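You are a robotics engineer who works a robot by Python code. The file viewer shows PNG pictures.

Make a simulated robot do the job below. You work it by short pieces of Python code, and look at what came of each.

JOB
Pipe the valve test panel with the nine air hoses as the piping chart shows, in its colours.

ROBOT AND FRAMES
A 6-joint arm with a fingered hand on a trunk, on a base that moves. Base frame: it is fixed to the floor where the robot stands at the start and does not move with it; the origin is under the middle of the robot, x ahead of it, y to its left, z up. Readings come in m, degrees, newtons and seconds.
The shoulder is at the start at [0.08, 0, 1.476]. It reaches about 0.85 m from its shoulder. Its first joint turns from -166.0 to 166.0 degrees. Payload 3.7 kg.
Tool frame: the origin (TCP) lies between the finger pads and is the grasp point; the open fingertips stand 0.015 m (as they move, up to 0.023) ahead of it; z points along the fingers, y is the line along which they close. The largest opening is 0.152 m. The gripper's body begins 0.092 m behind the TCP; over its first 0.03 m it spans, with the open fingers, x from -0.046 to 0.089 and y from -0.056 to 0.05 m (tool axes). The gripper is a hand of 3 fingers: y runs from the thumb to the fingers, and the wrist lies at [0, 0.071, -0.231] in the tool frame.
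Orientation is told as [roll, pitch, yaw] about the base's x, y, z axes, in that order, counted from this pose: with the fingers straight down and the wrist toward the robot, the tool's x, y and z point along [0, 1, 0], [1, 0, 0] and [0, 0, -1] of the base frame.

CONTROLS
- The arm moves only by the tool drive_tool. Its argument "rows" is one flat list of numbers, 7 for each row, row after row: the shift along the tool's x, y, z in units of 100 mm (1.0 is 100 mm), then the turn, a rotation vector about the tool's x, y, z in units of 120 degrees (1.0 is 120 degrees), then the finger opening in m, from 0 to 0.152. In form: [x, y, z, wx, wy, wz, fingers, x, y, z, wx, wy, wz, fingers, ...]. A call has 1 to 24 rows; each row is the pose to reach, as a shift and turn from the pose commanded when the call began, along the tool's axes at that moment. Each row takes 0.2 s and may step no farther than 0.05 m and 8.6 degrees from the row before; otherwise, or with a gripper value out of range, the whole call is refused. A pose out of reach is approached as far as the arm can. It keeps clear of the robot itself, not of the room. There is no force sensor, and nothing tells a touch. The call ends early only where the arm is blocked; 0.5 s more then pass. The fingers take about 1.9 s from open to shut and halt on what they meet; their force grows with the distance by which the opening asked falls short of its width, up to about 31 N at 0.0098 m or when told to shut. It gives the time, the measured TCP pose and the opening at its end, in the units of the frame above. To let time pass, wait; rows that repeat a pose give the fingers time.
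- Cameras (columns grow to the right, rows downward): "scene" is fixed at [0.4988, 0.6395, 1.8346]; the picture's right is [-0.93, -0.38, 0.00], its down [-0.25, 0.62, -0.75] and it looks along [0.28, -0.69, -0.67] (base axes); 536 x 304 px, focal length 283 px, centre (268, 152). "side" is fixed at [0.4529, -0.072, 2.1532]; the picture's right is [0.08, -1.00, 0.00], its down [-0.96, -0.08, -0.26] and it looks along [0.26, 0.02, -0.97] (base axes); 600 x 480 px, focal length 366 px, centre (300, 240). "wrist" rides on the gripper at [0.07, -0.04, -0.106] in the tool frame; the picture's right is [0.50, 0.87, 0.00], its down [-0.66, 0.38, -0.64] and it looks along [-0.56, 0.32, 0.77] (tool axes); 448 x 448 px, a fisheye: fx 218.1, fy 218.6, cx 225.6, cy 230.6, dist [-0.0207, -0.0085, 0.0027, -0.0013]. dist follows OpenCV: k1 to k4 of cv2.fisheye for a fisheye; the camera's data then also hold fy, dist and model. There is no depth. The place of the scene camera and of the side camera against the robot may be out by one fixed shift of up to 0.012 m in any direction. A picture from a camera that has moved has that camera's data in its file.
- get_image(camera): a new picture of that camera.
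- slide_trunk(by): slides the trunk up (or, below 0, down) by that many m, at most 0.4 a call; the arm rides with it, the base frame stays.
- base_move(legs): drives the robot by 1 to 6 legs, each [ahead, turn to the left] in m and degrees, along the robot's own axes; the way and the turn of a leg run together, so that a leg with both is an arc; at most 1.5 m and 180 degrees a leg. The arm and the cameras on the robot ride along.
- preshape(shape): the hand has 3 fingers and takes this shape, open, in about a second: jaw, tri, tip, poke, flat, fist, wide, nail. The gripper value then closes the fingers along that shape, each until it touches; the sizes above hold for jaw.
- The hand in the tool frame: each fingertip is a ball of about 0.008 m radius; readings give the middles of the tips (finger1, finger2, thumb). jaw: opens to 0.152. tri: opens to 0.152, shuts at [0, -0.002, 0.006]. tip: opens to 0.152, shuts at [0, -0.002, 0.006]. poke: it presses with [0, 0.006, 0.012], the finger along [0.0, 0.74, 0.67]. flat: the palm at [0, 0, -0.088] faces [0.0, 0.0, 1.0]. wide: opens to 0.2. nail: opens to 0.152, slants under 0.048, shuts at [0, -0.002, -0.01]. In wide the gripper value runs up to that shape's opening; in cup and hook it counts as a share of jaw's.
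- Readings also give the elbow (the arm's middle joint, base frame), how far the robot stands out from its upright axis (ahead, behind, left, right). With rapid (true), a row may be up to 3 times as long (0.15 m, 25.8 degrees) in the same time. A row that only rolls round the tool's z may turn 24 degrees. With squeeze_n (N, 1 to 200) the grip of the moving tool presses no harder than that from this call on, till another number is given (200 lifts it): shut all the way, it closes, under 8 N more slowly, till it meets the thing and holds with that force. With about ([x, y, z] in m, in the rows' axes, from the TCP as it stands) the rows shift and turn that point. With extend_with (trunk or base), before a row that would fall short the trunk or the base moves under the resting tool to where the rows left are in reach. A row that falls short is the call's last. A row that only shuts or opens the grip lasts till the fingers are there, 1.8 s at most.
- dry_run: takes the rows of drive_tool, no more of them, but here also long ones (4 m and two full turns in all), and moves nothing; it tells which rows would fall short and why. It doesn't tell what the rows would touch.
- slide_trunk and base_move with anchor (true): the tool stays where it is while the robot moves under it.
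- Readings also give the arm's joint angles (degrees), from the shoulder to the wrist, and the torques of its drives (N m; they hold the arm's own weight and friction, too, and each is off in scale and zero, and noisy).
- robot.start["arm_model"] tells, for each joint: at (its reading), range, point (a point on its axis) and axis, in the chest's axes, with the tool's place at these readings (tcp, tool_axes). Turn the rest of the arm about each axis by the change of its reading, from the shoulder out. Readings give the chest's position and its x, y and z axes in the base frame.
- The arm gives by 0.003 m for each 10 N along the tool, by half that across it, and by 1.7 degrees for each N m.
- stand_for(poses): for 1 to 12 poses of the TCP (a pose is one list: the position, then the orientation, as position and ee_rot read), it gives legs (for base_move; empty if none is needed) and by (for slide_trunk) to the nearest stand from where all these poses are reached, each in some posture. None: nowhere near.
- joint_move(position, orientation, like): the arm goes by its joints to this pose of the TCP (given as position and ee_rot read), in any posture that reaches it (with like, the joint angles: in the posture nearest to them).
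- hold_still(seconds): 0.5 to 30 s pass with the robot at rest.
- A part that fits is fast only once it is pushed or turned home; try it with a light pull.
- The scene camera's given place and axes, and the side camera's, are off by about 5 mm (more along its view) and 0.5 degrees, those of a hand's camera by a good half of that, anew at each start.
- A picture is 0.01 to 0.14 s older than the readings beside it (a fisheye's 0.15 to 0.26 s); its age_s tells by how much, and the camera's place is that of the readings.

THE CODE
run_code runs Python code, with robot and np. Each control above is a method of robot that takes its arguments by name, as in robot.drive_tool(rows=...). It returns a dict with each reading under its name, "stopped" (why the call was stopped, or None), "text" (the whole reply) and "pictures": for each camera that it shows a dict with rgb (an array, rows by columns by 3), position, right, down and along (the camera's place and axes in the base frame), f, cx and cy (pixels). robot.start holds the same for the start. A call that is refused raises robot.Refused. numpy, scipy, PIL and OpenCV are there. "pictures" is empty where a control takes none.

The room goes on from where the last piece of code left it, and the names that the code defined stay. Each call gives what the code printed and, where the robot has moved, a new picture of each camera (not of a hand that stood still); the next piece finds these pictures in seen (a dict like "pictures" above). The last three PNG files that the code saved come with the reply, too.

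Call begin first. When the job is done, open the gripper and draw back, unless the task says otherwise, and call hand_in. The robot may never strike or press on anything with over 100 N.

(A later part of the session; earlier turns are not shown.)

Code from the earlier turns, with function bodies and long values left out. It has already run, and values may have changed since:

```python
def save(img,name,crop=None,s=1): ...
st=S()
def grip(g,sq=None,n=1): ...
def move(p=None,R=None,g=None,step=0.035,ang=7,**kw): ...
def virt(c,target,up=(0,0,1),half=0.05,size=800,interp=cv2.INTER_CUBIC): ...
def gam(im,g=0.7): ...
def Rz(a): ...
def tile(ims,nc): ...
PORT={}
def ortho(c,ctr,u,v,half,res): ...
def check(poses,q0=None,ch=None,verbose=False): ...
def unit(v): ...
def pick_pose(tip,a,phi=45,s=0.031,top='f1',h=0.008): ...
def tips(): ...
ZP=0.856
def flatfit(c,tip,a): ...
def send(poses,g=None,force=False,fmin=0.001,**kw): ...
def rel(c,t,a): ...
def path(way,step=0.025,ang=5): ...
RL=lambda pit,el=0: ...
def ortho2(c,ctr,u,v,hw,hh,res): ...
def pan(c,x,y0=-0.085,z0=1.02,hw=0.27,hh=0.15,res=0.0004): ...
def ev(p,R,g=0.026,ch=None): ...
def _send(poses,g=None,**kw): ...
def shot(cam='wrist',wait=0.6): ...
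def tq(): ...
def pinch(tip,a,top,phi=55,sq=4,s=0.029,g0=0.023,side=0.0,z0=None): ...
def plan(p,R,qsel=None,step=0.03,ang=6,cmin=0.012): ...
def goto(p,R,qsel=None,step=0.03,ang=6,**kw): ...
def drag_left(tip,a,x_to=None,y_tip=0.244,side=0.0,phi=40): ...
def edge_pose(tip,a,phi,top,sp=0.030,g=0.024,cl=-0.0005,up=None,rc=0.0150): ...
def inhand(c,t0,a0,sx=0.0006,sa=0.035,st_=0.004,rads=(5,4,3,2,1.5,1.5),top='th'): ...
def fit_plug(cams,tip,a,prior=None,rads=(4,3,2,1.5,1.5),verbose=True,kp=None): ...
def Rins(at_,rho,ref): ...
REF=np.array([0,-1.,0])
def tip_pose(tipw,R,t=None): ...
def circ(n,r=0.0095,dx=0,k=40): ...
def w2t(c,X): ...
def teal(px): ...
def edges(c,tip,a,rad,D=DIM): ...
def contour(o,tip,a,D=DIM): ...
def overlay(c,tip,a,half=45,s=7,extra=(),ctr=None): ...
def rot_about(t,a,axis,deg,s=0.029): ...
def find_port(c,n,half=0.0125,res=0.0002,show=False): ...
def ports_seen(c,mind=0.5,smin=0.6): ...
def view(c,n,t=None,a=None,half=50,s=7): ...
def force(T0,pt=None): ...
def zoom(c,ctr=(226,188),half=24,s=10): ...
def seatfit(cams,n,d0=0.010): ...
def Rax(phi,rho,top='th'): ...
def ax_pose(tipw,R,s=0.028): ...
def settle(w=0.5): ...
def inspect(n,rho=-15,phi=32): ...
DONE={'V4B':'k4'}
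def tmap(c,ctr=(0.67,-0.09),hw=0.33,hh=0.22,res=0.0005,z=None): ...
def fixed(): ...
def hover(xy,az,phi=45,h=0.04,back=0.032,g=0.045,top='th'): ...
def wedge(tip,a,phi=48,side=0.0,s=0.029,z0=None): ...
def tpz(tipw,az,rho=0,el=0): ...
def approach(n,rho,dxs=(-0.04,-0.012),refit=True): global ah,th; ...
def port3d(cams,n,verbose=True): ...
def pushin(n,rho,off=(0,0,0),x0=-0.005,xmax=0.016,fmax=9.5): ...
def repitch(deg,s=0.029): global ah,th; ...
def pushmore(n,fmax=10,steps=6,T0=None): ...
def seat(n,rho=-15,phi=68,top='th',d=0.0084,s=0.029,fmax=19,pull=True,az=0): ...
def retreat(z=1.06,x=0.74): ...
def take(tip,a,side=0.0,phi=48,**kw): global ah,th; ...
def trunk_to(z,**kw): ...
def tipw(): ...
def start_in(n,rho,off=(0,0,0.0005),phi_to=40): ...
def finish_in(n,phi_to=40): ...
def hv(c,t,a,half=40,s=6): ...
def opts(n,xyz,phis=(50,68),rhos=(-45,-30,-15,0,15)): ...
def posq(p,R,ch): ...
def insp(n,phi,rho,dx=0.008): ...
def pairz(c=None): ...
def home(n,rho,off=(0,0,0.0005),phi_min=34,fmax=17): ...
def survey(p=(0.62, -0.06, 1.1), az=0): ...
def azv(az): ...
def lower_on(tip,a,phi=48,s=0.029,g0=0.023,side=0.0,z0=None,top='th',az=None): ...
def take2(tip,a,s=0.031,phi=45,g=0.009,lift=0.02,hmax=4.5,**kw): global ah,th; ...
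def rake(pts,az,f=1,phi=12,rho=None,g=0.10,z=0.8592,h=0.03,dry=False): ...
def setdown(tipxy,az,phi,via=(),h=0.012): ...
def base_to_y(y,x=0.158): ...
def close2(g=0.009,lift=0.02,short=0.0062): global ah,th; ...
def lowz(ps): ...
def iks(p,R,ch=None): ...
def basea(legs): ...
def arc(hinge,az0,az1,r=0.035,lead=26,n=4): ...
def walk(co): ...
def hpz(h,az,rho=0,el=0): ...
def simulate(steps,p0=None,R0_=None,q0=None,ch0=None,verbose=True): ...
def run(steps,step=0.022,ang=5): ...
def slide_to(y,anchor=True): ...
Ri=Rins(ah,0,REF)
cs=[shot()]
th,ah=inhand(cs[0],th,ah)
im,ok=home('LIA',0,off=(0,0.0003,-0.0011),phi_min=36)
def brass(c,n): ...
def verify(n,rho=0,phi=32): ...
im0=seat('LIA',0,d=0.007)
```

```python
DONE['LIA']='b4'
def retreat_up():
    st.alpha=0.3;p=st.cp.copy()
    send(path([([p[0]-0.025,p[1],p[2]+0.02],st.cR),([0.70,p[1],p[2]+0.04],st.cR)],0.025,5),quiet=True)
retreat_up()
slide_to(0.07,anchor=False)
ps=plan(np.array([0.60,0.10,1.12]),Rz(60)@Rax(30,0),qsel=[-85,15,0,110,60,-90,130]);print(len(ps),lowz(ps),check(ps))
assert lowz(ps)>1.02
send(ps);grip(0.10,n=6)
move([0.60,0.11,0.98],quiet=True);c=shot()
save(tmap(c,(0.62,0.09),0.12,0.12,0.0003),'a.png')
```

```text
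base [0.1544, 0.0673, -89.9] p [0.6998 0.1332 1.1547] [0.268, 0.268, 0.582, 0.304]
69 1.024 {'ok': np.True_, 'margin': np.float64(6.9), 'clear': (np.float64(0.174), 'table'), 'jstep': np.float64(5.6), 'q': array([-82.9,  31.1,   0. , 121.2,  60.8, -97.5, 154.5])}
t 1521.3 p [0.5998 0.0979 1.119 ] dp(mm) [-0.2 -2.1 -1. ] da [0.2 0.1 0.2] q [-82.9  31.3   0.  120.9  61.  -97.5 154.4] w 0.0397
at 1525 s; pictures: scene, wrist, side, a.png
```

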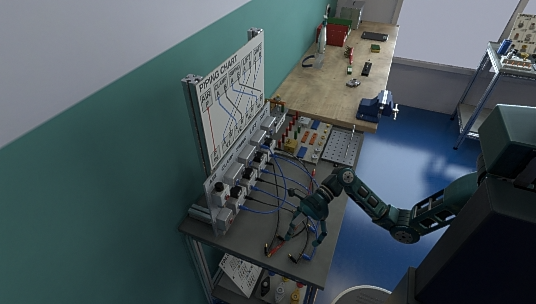

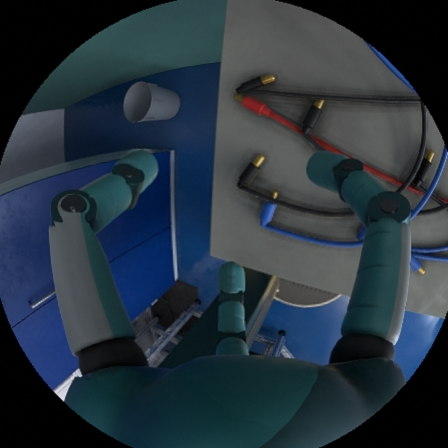

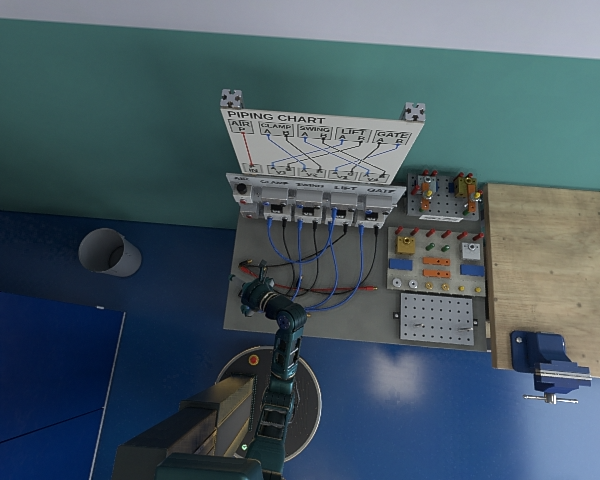

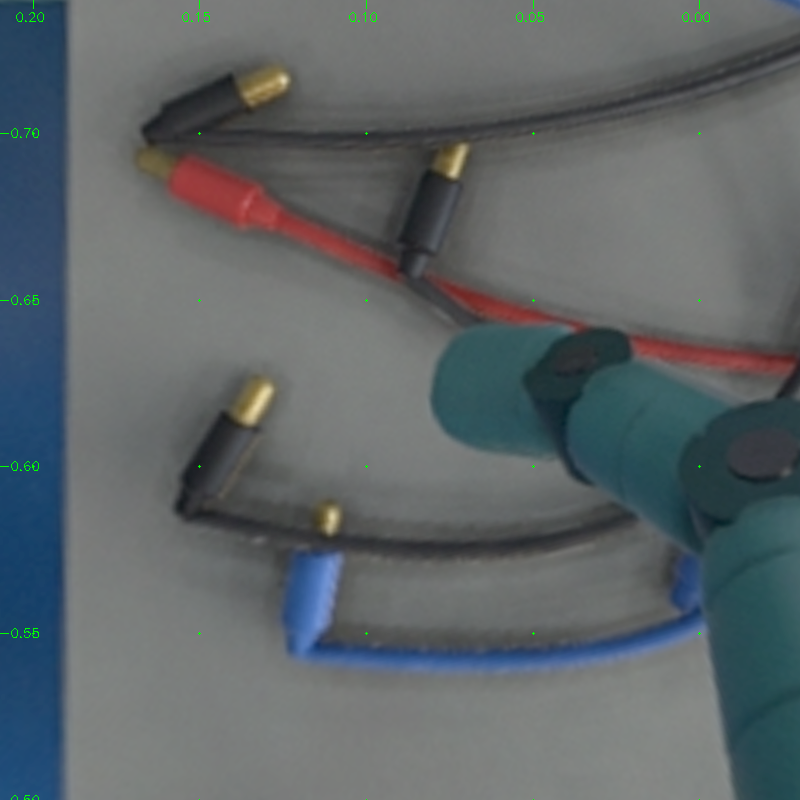

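```python
def look2(xy,az,phi=45):
    """two hover views; returns shots"""
    c1,_=hover(xy,az,phi,h=0.045);R=st.cR.copy();p=st.cp.copy()
    move(p+azv(az+90)*0.035+[0,0,0.0]-azv(az)*0.015,R,quiet=True);c2=shot();move(p,R,quiet=True);return [c1,c2]
def fit3(cs,tip,a):
    t,a=flatfit(cs[0],tip,a)
    t,a=fit_plug(cs,t,a,prior=lambda t,a:[(t[2]-ZP)/0.004,a[2]/0.15],rads=(3,2,1.5));print('az',round(float(np.degrees(np.arctan2(a[1],a[0]))),1),'z at pinch',round(float((t-a*0.031)[2]),4));return t,a
c0,c=rake(arc((0.587,0.154),-32,66,r=0.036,n=6),75,f=0)
cs=look2([0.606,0.195],66)
save(np.hstack([tmap(c0,(0.60,0.14),0.08,0.08,0.0003),tmap(cs[0],(0.60,0.14),0.08,0.08,0.0003),tmap(cs[1],(0.60,0.14),0.08,0.08,0.0003)]),'a.png')
```

```text
tips z [[0.599, 0.12, 0.859], [0.505, 0.146, 0.883], [0.579, 0.213, 0.889]] [([-96, 23, 0, 84, 52, -92, 128], 0.087, 'table')] [([-103, 28, 0, 77, 50, -85, 129], 0.087, 'table')]
q [-87.1   9.    0.   89.3  81.8 -69.9 100.5]
at 1541 s; pictures: scene, wrist, side, a.png
```

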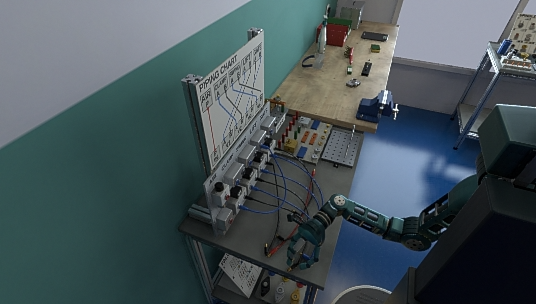

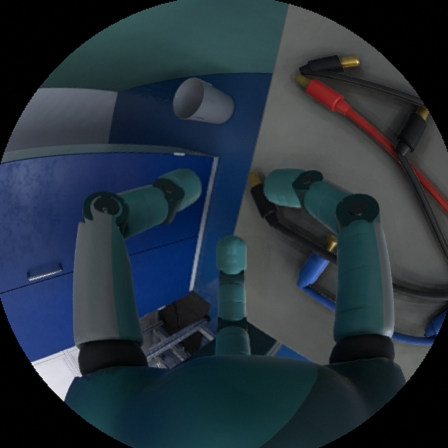

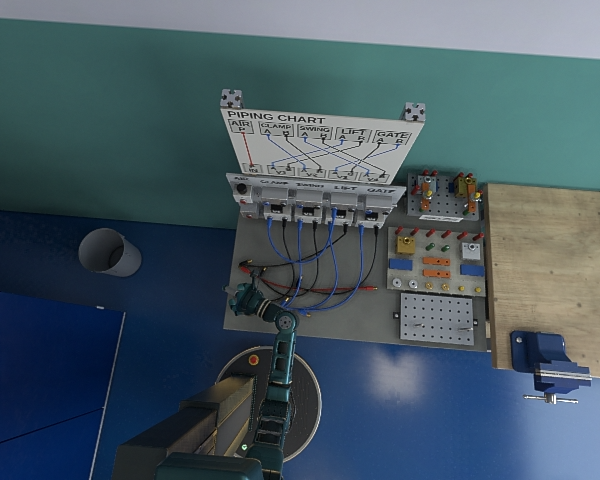

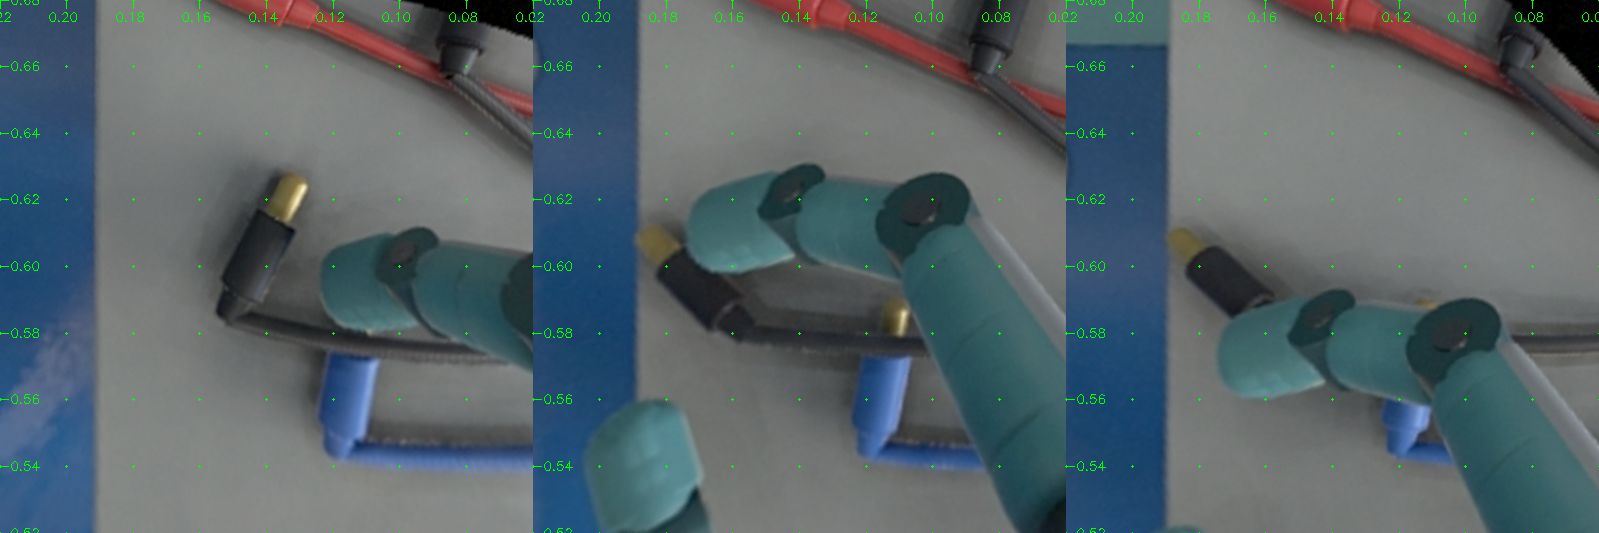

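```python
tip,a=fit3(cs,[0.611,0.187,ZP],azv(45))
save(np.hstack([overlay(k,tip,a,half=36,s=6) for k in cs]),'a.png')
steps=[hpz([0.575,0.12,0.93],45),hpz([0.58,0.02,1.02],40),hpz([0.63,-0.09,1.09],25),hpz([0.71,-0.18,1.10],5),hpz([0.75,-0.198,1.09],0),hpz([0.815,-0.198,1.085],0)]
pp,R=pick_pose(tip,unit(a*[1,1,0]),46,s=0.031,top='th',h=0.01);simulate([(pp,R)]+steps)
```

```text
fit tip [0.6117 0.1879 0.856 ] a [ 0.7041  0.7101 -0.    ] n 77 rms 0.28 bias [-0.3  -0.13]
fit tip [0.6093 0.1895 0.8507] a [ 0.6273  0.76   -0.1701] n 135 rms 0.27 bias [-0.29 -0.03]
az 50.5 z at pinch 0.8559
ok  [0.591 0.167 0.864] margin 50 q [-92   0  91  83 -48  96] clear 0.039 table
ok  [0.586 0.131 0.949] margin 36 q [-87  -3 111  73 -51 115] clear 0.059 table
ok  [0.592 0.03  1.039] margin 23 q [-70   4 124  70 -68 132] clear 0.135 table
ok  [ 0.644 -0.083  1.109] margin 23 q [-60  18 122  61 -69 146] clear 0.192 table
ok  [ 0.726 -0.179  1.119] margin 20 q [-62  28 108  42 -55 152] clear 0.177 cLIB
ok  [ 0.766 -0.198  1.109] margin 19 q [-64  31  98  36 -47 153] clear 0.137 up
ok  [ 0.831 -0.198  1.104] margin 21 q [-68  40  79  39 -37 147] clear 0.076 up
at 1541 s; pictures: a.png
```

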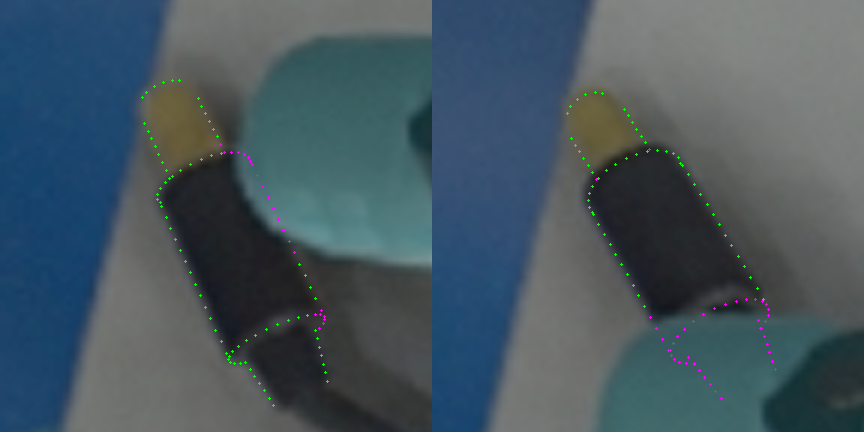

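```python
tip,a=flatfit(cs[0],[0.611,0.187,ZP],azv(46))
steps=[hpz([0.575,0.13,0.96],47),hpz([0.58,0.05,1.09],45),hpz([0.63,-0.08,1.12],30),hpz([0.71,-0.18,1.10],5),hpz([0.75,-0.198,1.09],0)]
assert simulate([(pp,R)]+steps,verbose=False)
im,ok=take2(tip,a,phi=46,az=48,lift=0.01);save(im,'a.png')
if ok:
    run(steps);c=shot();th,ah=inhand(c,*rot_about(th,ah,[1,0,0],4));print(tips())
    ims,c=approach('LIB',0,(-0.03,-0.012));print(rel(c,th,ah));save(np.hstack([im,view(c,'LIB',half=40,s=6)]),'a.png')
save(fixed(),'b.png')
```

```text
fit tip [0.6117 0.1879 0.856 ] a [ 0.7041  0.7101 -0.    ] n 77 rms 0.28 bias [-0.3  -0.13]
fit tip [0.6108 0.1883 0.856 ] a [ 0.7054  0.7088 -0.    ] n 62 rms 0.31 bias [-0.39 -0.15]
[(3.0, [861.8, 861.8], 0.1), (0.0, [857.7, 857.7], 2.9), (-1.5, [859.3, 858.8], 5.8)]
fit tip [ 0.0028 -0.0101  0.0308] a [ 0.097  -0.6883  0.7189] n 65 rms 0.34 bias [-0.32 -0.02]
pair above axis 3.4 lateral 0.2 station 30.3 32.4
0.0169 [[11.8, 7.5, 4.3], [-12.4, 6.9, 4.0], [-0.2, -6.0, 1.3]]
0.0168 [[11.8, 7.5, 4.3], [-10.7, 6.8, 4.3], [0.0, -4.4, 0.3]]
0.0156 [[11.8, 7.5, 4.3], [-10.7, 6.8, 4.3], [-0.3, -5.2, 1.0]]
fit tip [-0.001  -0.0074  0.0307] a [-0.041  -0.4755  0.8788] n 30 rms 0.23 bias [-0.23 -0.  ]
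[(30.8, [11.6, 0.2, 0.7]), (29.6, [-10.9, 0.1, -0.4]), (27.2, [-0.4, -10.8, -5.8])]
held True
fit tip [-0.0002 -0.0071  0.0311] a [-0.008  -0.4859  0.874 ] n 28 rms 0.23 bias [-0.13 -0.23]
[[11.8, 7.5, 4.3], [-11.0, 6.0, 3.7], [0.3, -5.9, 1.7]]
fit tip [-0.0001 -0.0057  0.0333] a [-0.0093 -0.429   0.9033] n 29 rms 0.32 bias [0.06 0.12]
-0.03 tip-port [-29.1   0.2  -1.5] axis [ 0.998 -0.001 -0.063] port (array([ 0.    ,  0.0002, -0.0008]), 0.8217571377754211, 0.823907732963562)
fit tip [-0.0001 -0.0077  0.0313] a [ 0.0022 -0.4989  0.8667] n 32 rms 0.26 bias [-0.11 -0.16]
-0.012 tip-port [-13.3   0.4   2.4] axis [ 0.997 -0.012  0.08 ] port (array([ 0.    ,  0.0006, -0.0018]), 0.8894820809364319, 0.7187846302986145)
q [-65.9  28.6   0.   84.1  74.1 -23.5 113.1] [[11.8, 7.5, 4.3], [-11.2, 6.1, 3.7], [-0.4, -7.4, 1.6]]
[(np.float64(30.9), np.float64(11.9), [11.9, -0.2, -0.2]), (np.float64(30.8), np.float64(11.2), [-11.1, -1.6, -0.9]), (np.float64(25.9), np.float64(14.6), [-0.3, -12.6, -7.3])]
at 1567 s; pictures: scene, wrist, side, a.png, b.png
```

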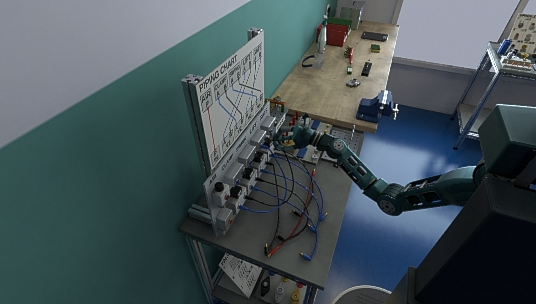

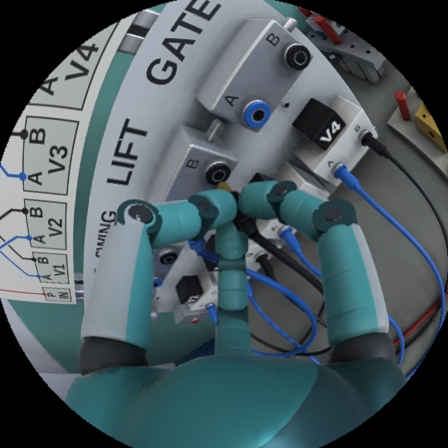

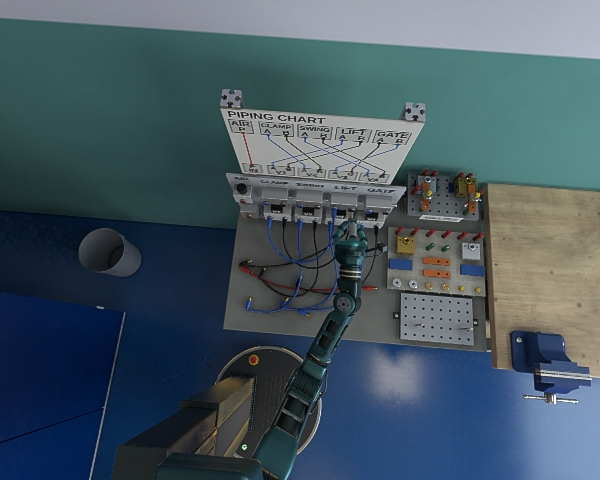

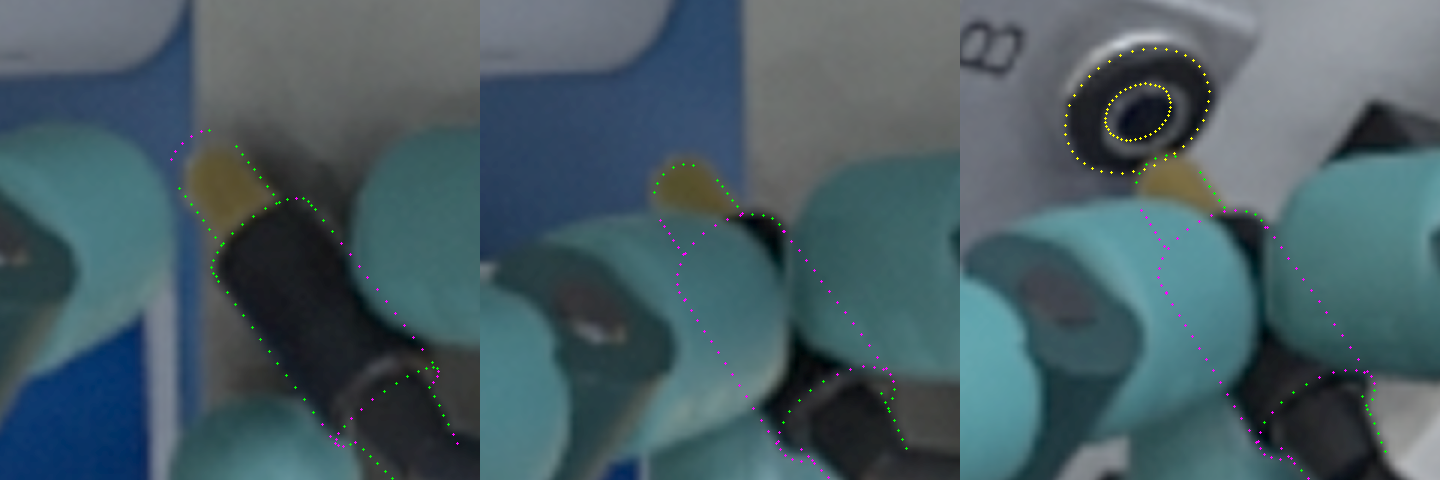

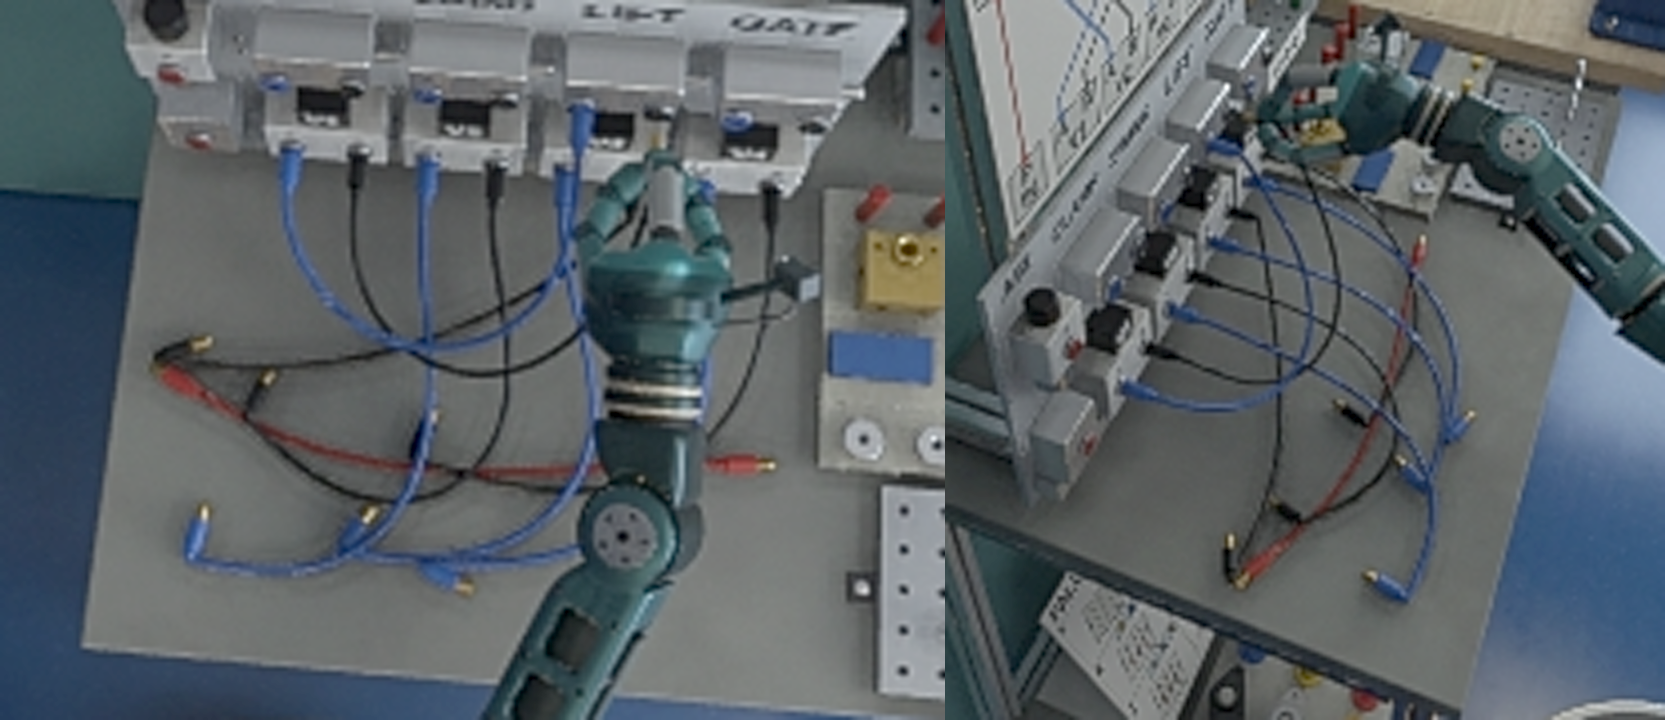

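```python
th=np.array([-0.0001,-0.0070,0.0316]);ah=unit([-0.004,-0.48,0.877])
im,ok=home('LIB',0,off=(0,0.0003,-0.0008),phi_min=36);save(im,'a.png')
if ok: save(verify('LIB',0,38),'b.png')
```

```text
[(-2, -2.0, [1.0, -0.2, -0.1]), (0, -0.2, [-0.9, 0.3, 0.1]), (2, 2.6, [-0.4, 0.4, -0.2]), (4, 3.3, [-2.2, 0.1, -0.1]), (6, 4.6, [-5.1, 0.6, -0.0]), (8, 5.6, [-3.2, -0.0, -0.4]), (10, 7.7, [-5.1, 0.3, -0.5]), (12, 8.4, [-8.5, 0.9, -0.3]), (14, 8.8, [-10.7, 0.9, -0.7]), (16, 10.3, [-12.8, 0.7, -1.1]), (18, 13.2, [-8.6, -0.2, -1.3]), (20, 14.6, [-13.0, 0.4, -1.0]), (22, 14.9, [-15.6, 1.1, -1.3])] [[10.6, 6.9, 3.1], [-10.7, 6.8, 4.1], [-0.2, -5.0, 1.6]]
LIB brass mm2 0.0
depth fits [(57, 4.9), (58, 7.9), (70, 13.7)]
at 1590 s; pictures: scene, wrist, side, a.png, b.png
```

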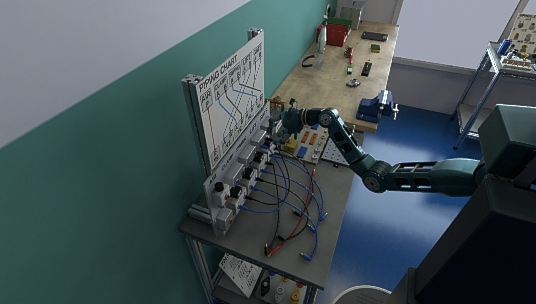

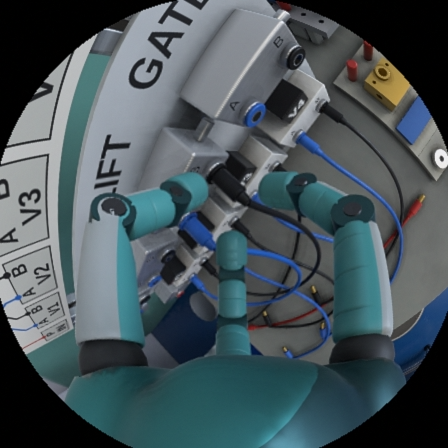

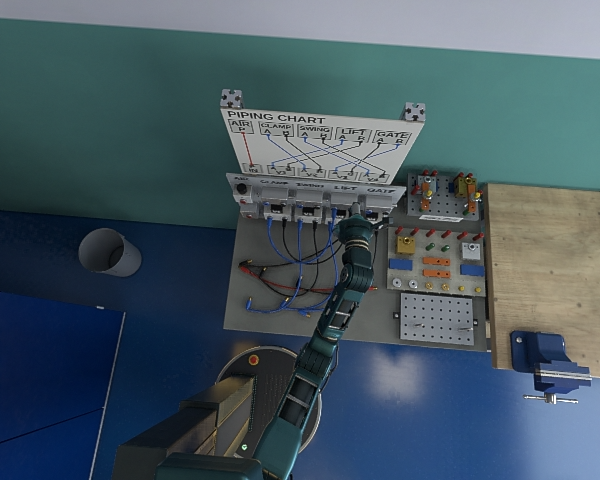

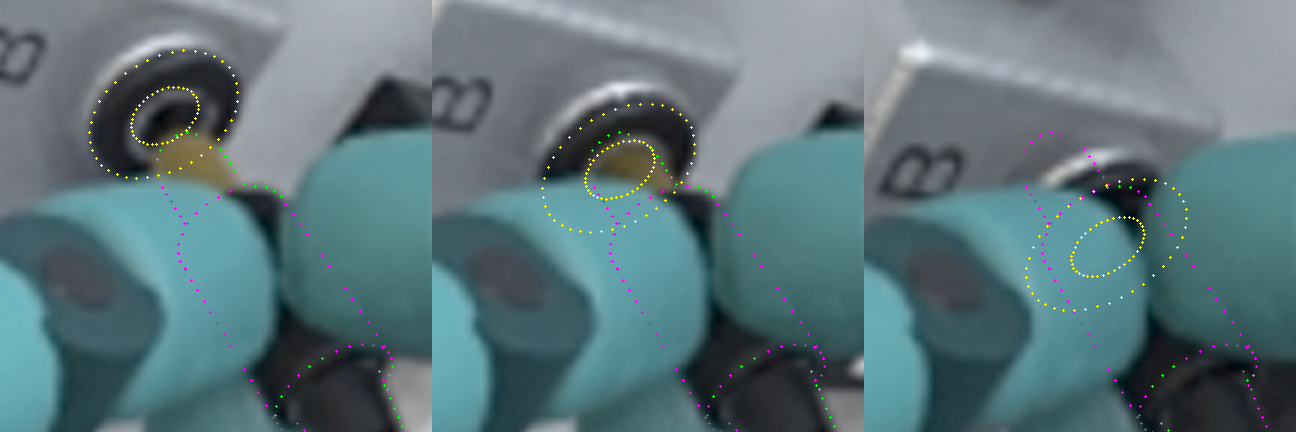

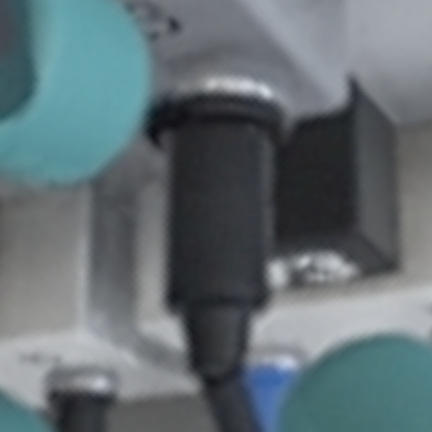

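```python
DONE['LIB']='k3'
retreat_up()
grip(0.10,n=6)
goto(np.array([0.60,0.06,1.10]),Rz(60)@Rax(30,0),quiet=True)
slide_to(0.16)
move([0.57,0.09,0.97],quiet=True);c=shot()
save(tmap(c,(0.59,0.07),0.12,0.12,0.0003),'a.png')
```

```text
base [0.1536, 0.1629, -90.0] drift mm [ 0.6 -0.4  0.3] deg [0.2 0.  0.1] dt 2.6 q [ -63.9   32.9    0.   110.4   75.  -103.6  142.3]
at 1601 s; pictures: scene, wrist, side, a.png
```

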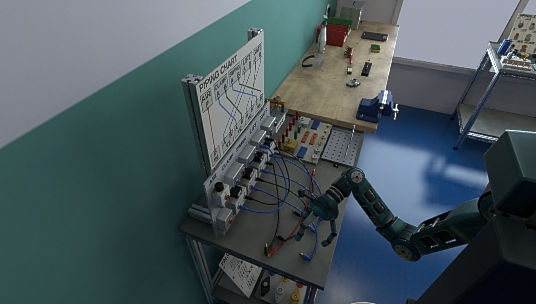

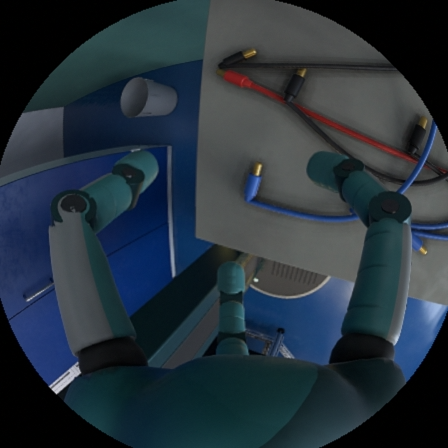

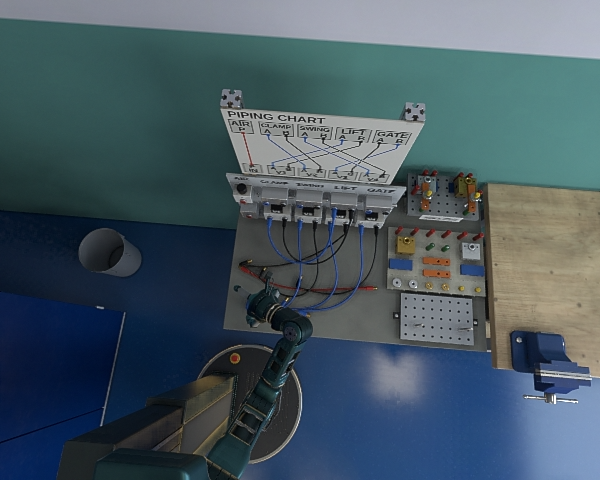

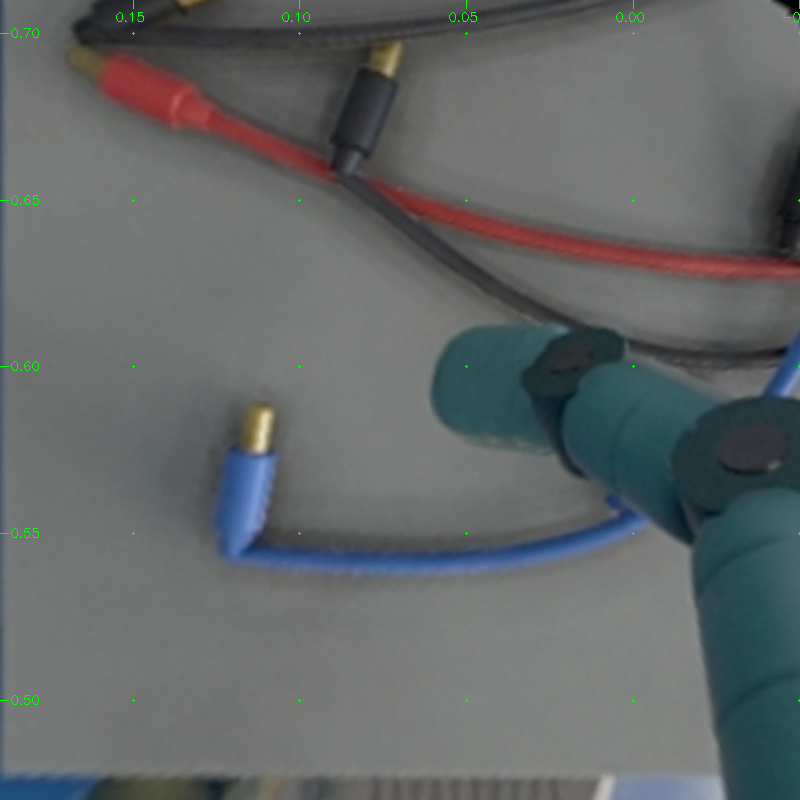

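```python
c0,c=rake(arc((0.543,0.12),-11,66,r=0.036,n=5),70,f=0)
c,_=hover([0.566,0.16],60)
save(tmap(c,(0.56,0.12),0.08,0.08,0.0003),'a.png')
```

```text
tips z [[0.567, 0.093, 0.859], [0.476, 0.125, 0.884], [0.554, 0.187, 0.89]] [([-79, 18, 0, 93, 56, -104, 124], 0.087, 'table')] [([-86, 17, 0, 94, 54, -98, 128], 0.087, 'table')]
q [-65.2   3.1   0.   95.5  84.3 -85.3  99.1]
at 1613 s; pictures: scene, wrist, side, a.png
```

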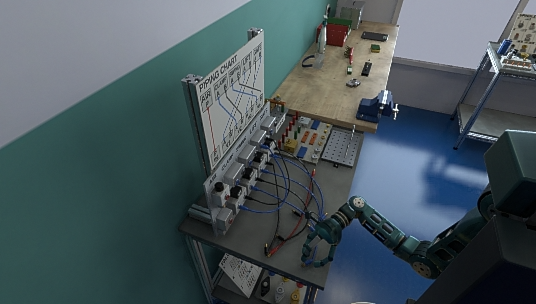

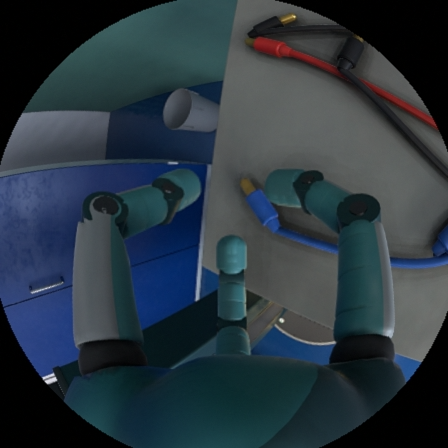

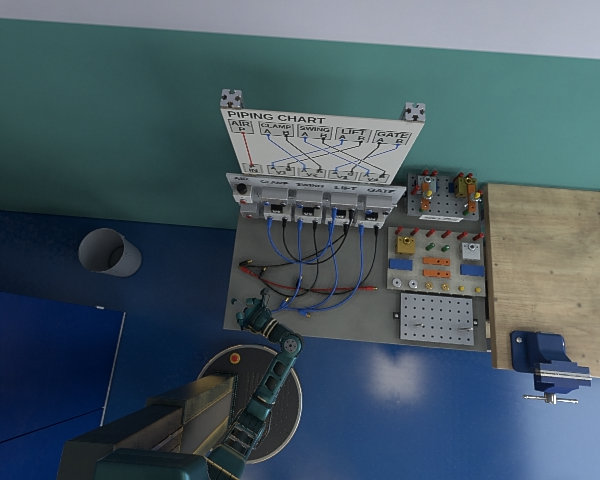

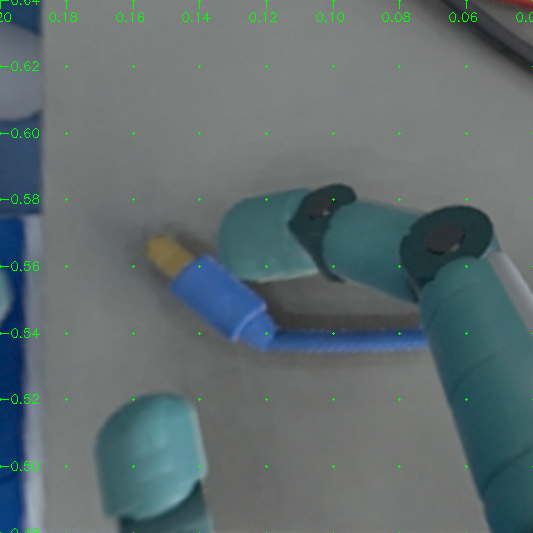

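```python
def carry_up(n,tip,a,steps,rho=0,phi=46,az=None,**kw):
    global th,ah
    b=unit(a*[1,1,0]) if az is None else azv(az)
    pp,R=pick_pose(tip,b,phi,s=0.031,top='th',h=0.01);fin=[hpz(PORT[n]+[-0.033,0,0],0,rho)]
    if not simulate([(pp+[0,0,0.03],R),(pp,R)]+steps+fin): return False
    im,ok=take2(tip,a,phi=phi,az=az,lift=0.01,**kw);save(im,'a.png')
    if ok:
        run(steps);c=shot();print(st.r['grip_width'],tips())
        if st.r['grip_width']<st.g+0.0015: print('LOST');ok=False
        else:
            th,ah=inhand(c,*rot_about(th,ah,[1,0,0],3))
            ims,c=approach(n,rho,(-0.03,-0.012));print(rel(c,th,ah));save(np.hstack([im,view(c,n,half=40,s=6)]),'a.png')
    save(fixed(),'b.png');return ok
tip,a=flatfit(c,[0.568,0.154,ZP],azv(49))
ok=carry_up('CLA',tip,a,[hpz([0.55,0.11,0.96],47),hpz([0.59,0.09,1.08],40),('y',0.29),hpz([0.68,0.07,1.11],12),hpz([0.75,0.064,1.09],0)])
```

```text
fit tip [0.5669 0.1538 0.856 ] a [ 0.6362  0.7715 -0.    ] n 97 rms 0.19 bias [-0.1   0.22]
ok  [0.548 0.131 0.9  ] margin 34 q [-66  -3 102  83 -76 101] clear 0.073 table
ok  [0.548 0.131 0.87 ] margin 40 q [-66  -3  96  85 -75  94] clear 0.045 table
ok  [0.561 0.122 0.979] margin 32 q [-65  -1 115  81 -74 116] clear 0.066 table
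ok  [0.602 0.1   1.099] margin 20 q [-66  13 127  68 -75 144] clear 0.17 table
ok  ('y', 0.29) margin 21 q [-48  23 111  83 -85 134] clear 0.195 table
ok  [0.695 0.073 1.129] margin 21 q [-61  26 114  48 -62 151] clear 0.194 table
ok  [0.766 0.064 1.109] margin 13 q [-70  29 102  29 -46 159] clear 0.132 air
ok  [0.831 0.064 1.104] margin 14 q [-72  38  83  30 -37 154] clear 0.069 air
fit tip [0.5666 0.1538 0.856 ] a [ 0.6388  0.7693 -0.    ] n 74 rms 0.24 bias [-0.2   0.23]
[(3.0, [863.0, 862.7], -0.1), (0.0, [860.7, 860.4], 2.0), (-1.5, [860.6, 859.9], 4.6)]
fit tip [-0.0004 -0.0103  0.0315] a [ 0.0075 -0.6934  0.7205] n 85 rms 0.29 bias [-0.04  0.32]
pair above axis 3.9 lateral -0.3 station 31.5 32.4
0.0117 [[12.8, 7.9, 6.8], [-12.5, 8.1, 7.3], [0.3, -14.1, 5.9]]
0.0082 [[13.0, 7.3, 6.5], [-13.4, 7.1, 6.8], [0.0, -12.1, 6.2]]
0.0087 [[11.5, 7.2, 7.1], [-12.2, 7.1, 7.0], [0.0, -12.1, 6.2]]
fit tip [-0.0007 -0.011   0.0337] a [-0.0124 -0.6524  0.7578] n 49 rms 0.22 bias [-0.06  0.16]
[(32.1, [11.8, -2.8, -2.2]), (31.9, [-11.9, -2.7, -2.5]), (20.1, [0.4, -14.2, -12.2])]
held False
at 1628 s; pictures: scene, wrist, side, a.png, b.png
```

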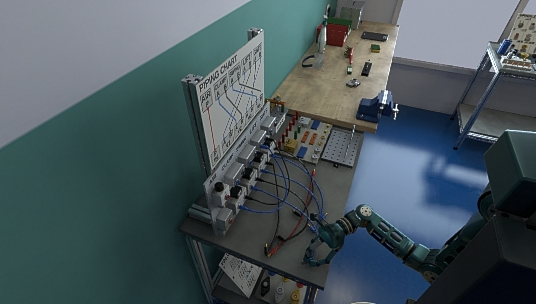

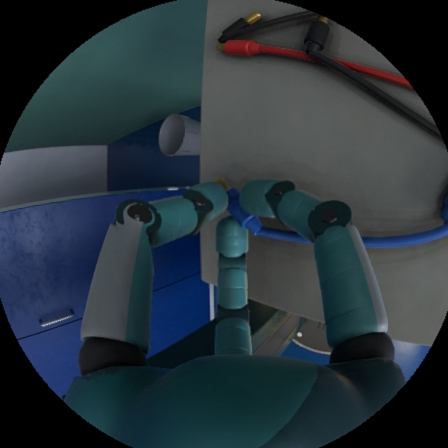

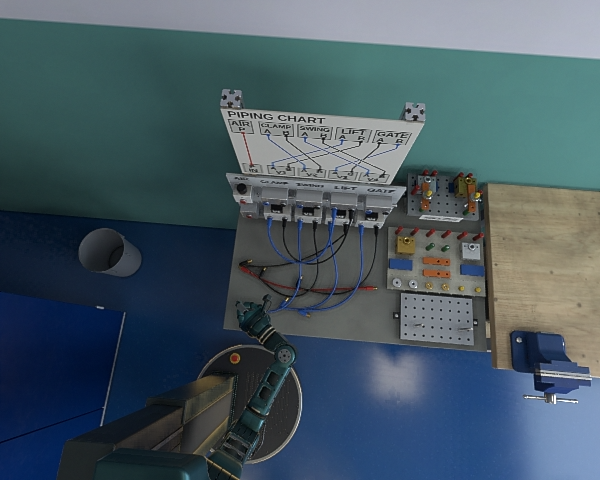

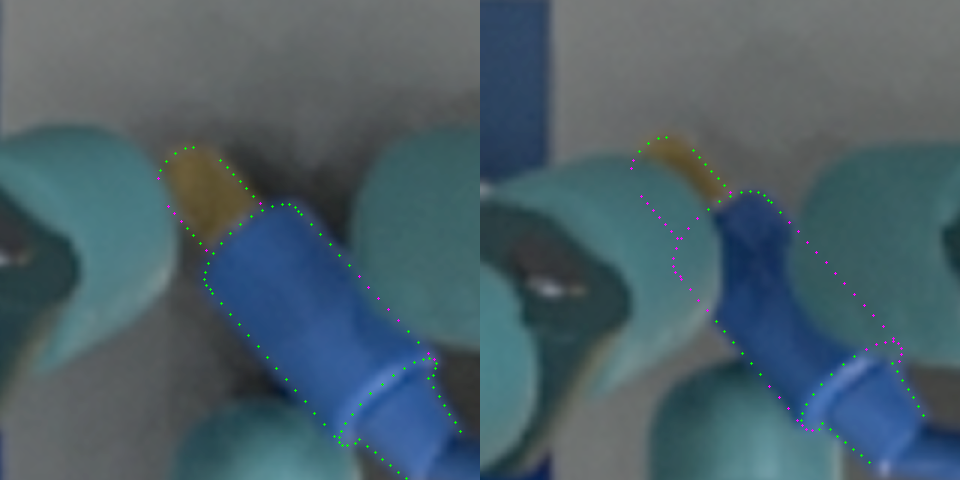

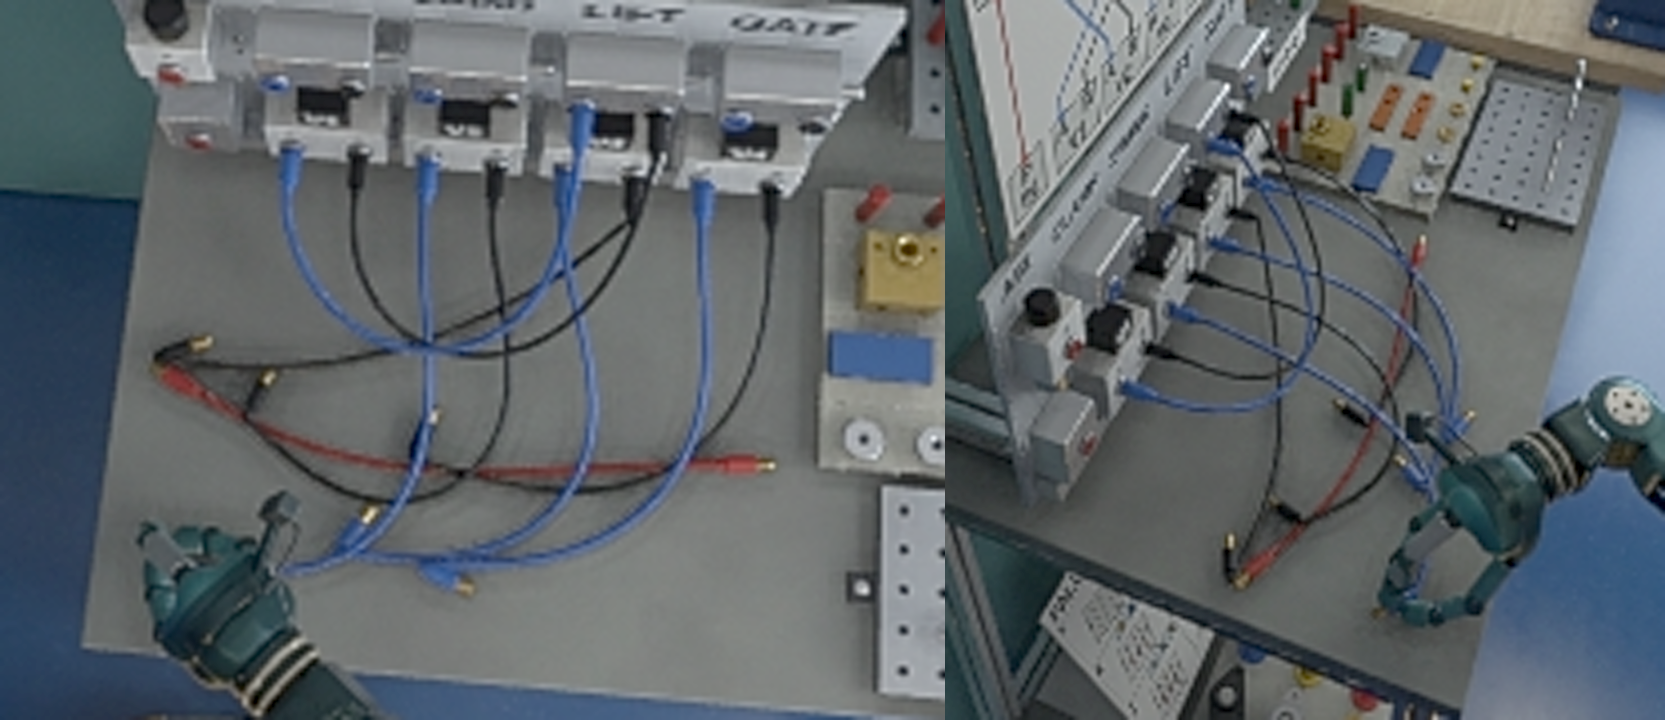

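```python
grip(0.005,n=3);print(st.r['grip_width'],tips())
c=shot();th,ah=inhand(c,th,ah);print(st.r['grip_width'],tips(),[(float(r[0]),r[2]) for r in rel(c,th,ah)]);save(hv(c,th,ah),'a.png')
```

```text
0.0079 [[11.5, 6.9, 6.0], [-11.7, 7.1, 6.2], [-0.2, -1.9, 1.4]]
fit tip [-0.0006 -0.01    0.0343] a [-0.0109 -0.6297  0.7768] n 47 rms 0.26 bias [-0.36  0.1 ]
0.0067 [[11.5, 6.9, 6.0], [-11.7, 7.1, 6.2], [0.1, -2.6, 2.1]] [(32.8, [11.7, -3.7, -2.8]), (32.5, [-11.5, -3.3, -2.8]), (29.7, [0.4, -11.3, -9.1])]
at 1630 s; pictures: scene, wrist, side, a.png
```

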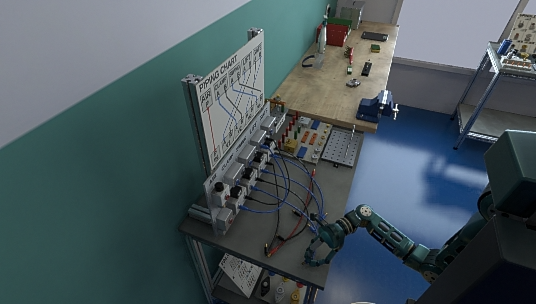

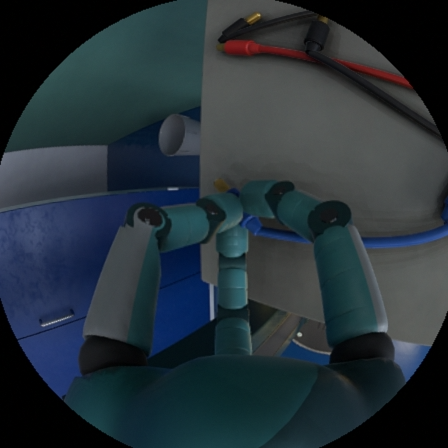

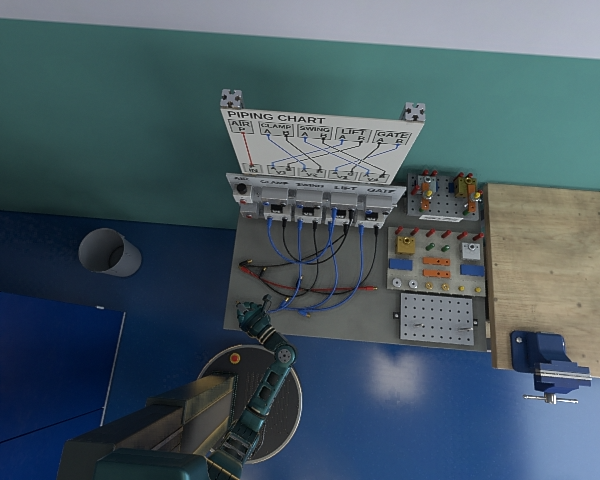

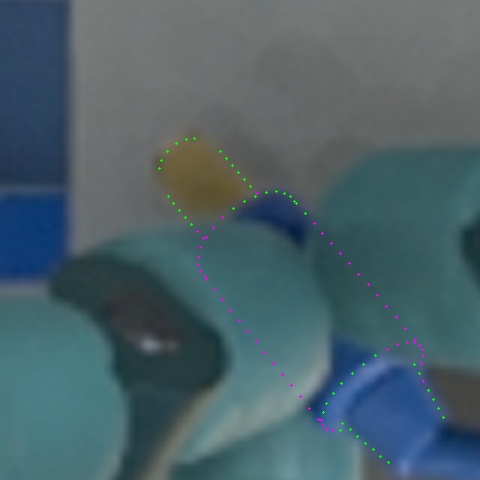

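```python
def go_up(n,steps,rho=0):
    global th,ah
    run(steps);c=shot();T=tips();print(st.r['grip_width'],T)
    th,ah=inhand(c,*rot_about(th,ah,[1,0,0],3))
    if T[2][1]<-9 and st.r['grip_width']<st.g+0.001: print('LOST');save(hv(c,th,ah),'a.png');save(fixed(),'b.png');return False
    ims,c=approach(n,rho,(-0.03,-0.012));print([(float(r[0]),r[2]) for r in rel(c,th,ah)]);save(np.hstack(ims),'a.png');save(fixed(),'b.png');return True
go_up('CLA',[hpz([0.55,0.11,0.96],47),hpz([0.59,0.09,1.08],40),('y',0.29),hpz([0.68,0.07,1.11],12),hpz([0.75,0.064,1.09],0)])
```

```text
base [0.1532, 0.2869, -89.9] drift mm [ 0.7 -1.6 -1.1] deg [-0.   0.3  0.1] dt 4.0 q [-48.2  22.5   0.  111.6  83.3 -85.2 134.6]
0.0077 [[11.5, 6.9, 6.0], [-11.7, 7.1, 6.2], [0.1, -1.9, 1.1]]
fit tip [-0.0005 -0.0103  0.0338] a [-0.0081 -0.6521  0.7581] n 49 rms 0.24 bias [-0.39  0.02]
fit tip [-0.0006 -0.01    0.0344] a [-0.009  -0.6453  0.7639] n 50 rms 0.25 bias [-0.28  0.04]
-0.03 tip-port [-30.3   0.4  -0.5] axis [ 1.    -0.    -0.007] port (array([ 0.    , -0.0002, -0.0008]), 0.8933356404304504, 1.0)
fit tip [-0.0008 -0.0098  0.0346] a [-0.0137 -0.6414  0.7671] n 50 rms 0.25 bias [-0.35  0.03]
-0.012 tip-port [-12.3   0.3   0.9] axis [ 1.     0.005 -0.004] port (array([ 0.    , -0.0002,  0.0004]), 0.8639494180679321, 0.858726978302002)
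q [-71.8  32.8   0.   91.8  29.3 -38.3 155.6] [[11.5, 6.9, 6.0], [-12.2, 7.2, 5.8], [0.6, -2.0, 0.2]]
[(32.8, [11.9, -4.4, -3.4]), (32.9, [-11.8, -4.1, -3.6]), (31.4, [1.0, -12.4, -10.3])]
at 1643 s; pictures: scene, wrist, side, a.png, b.png
```

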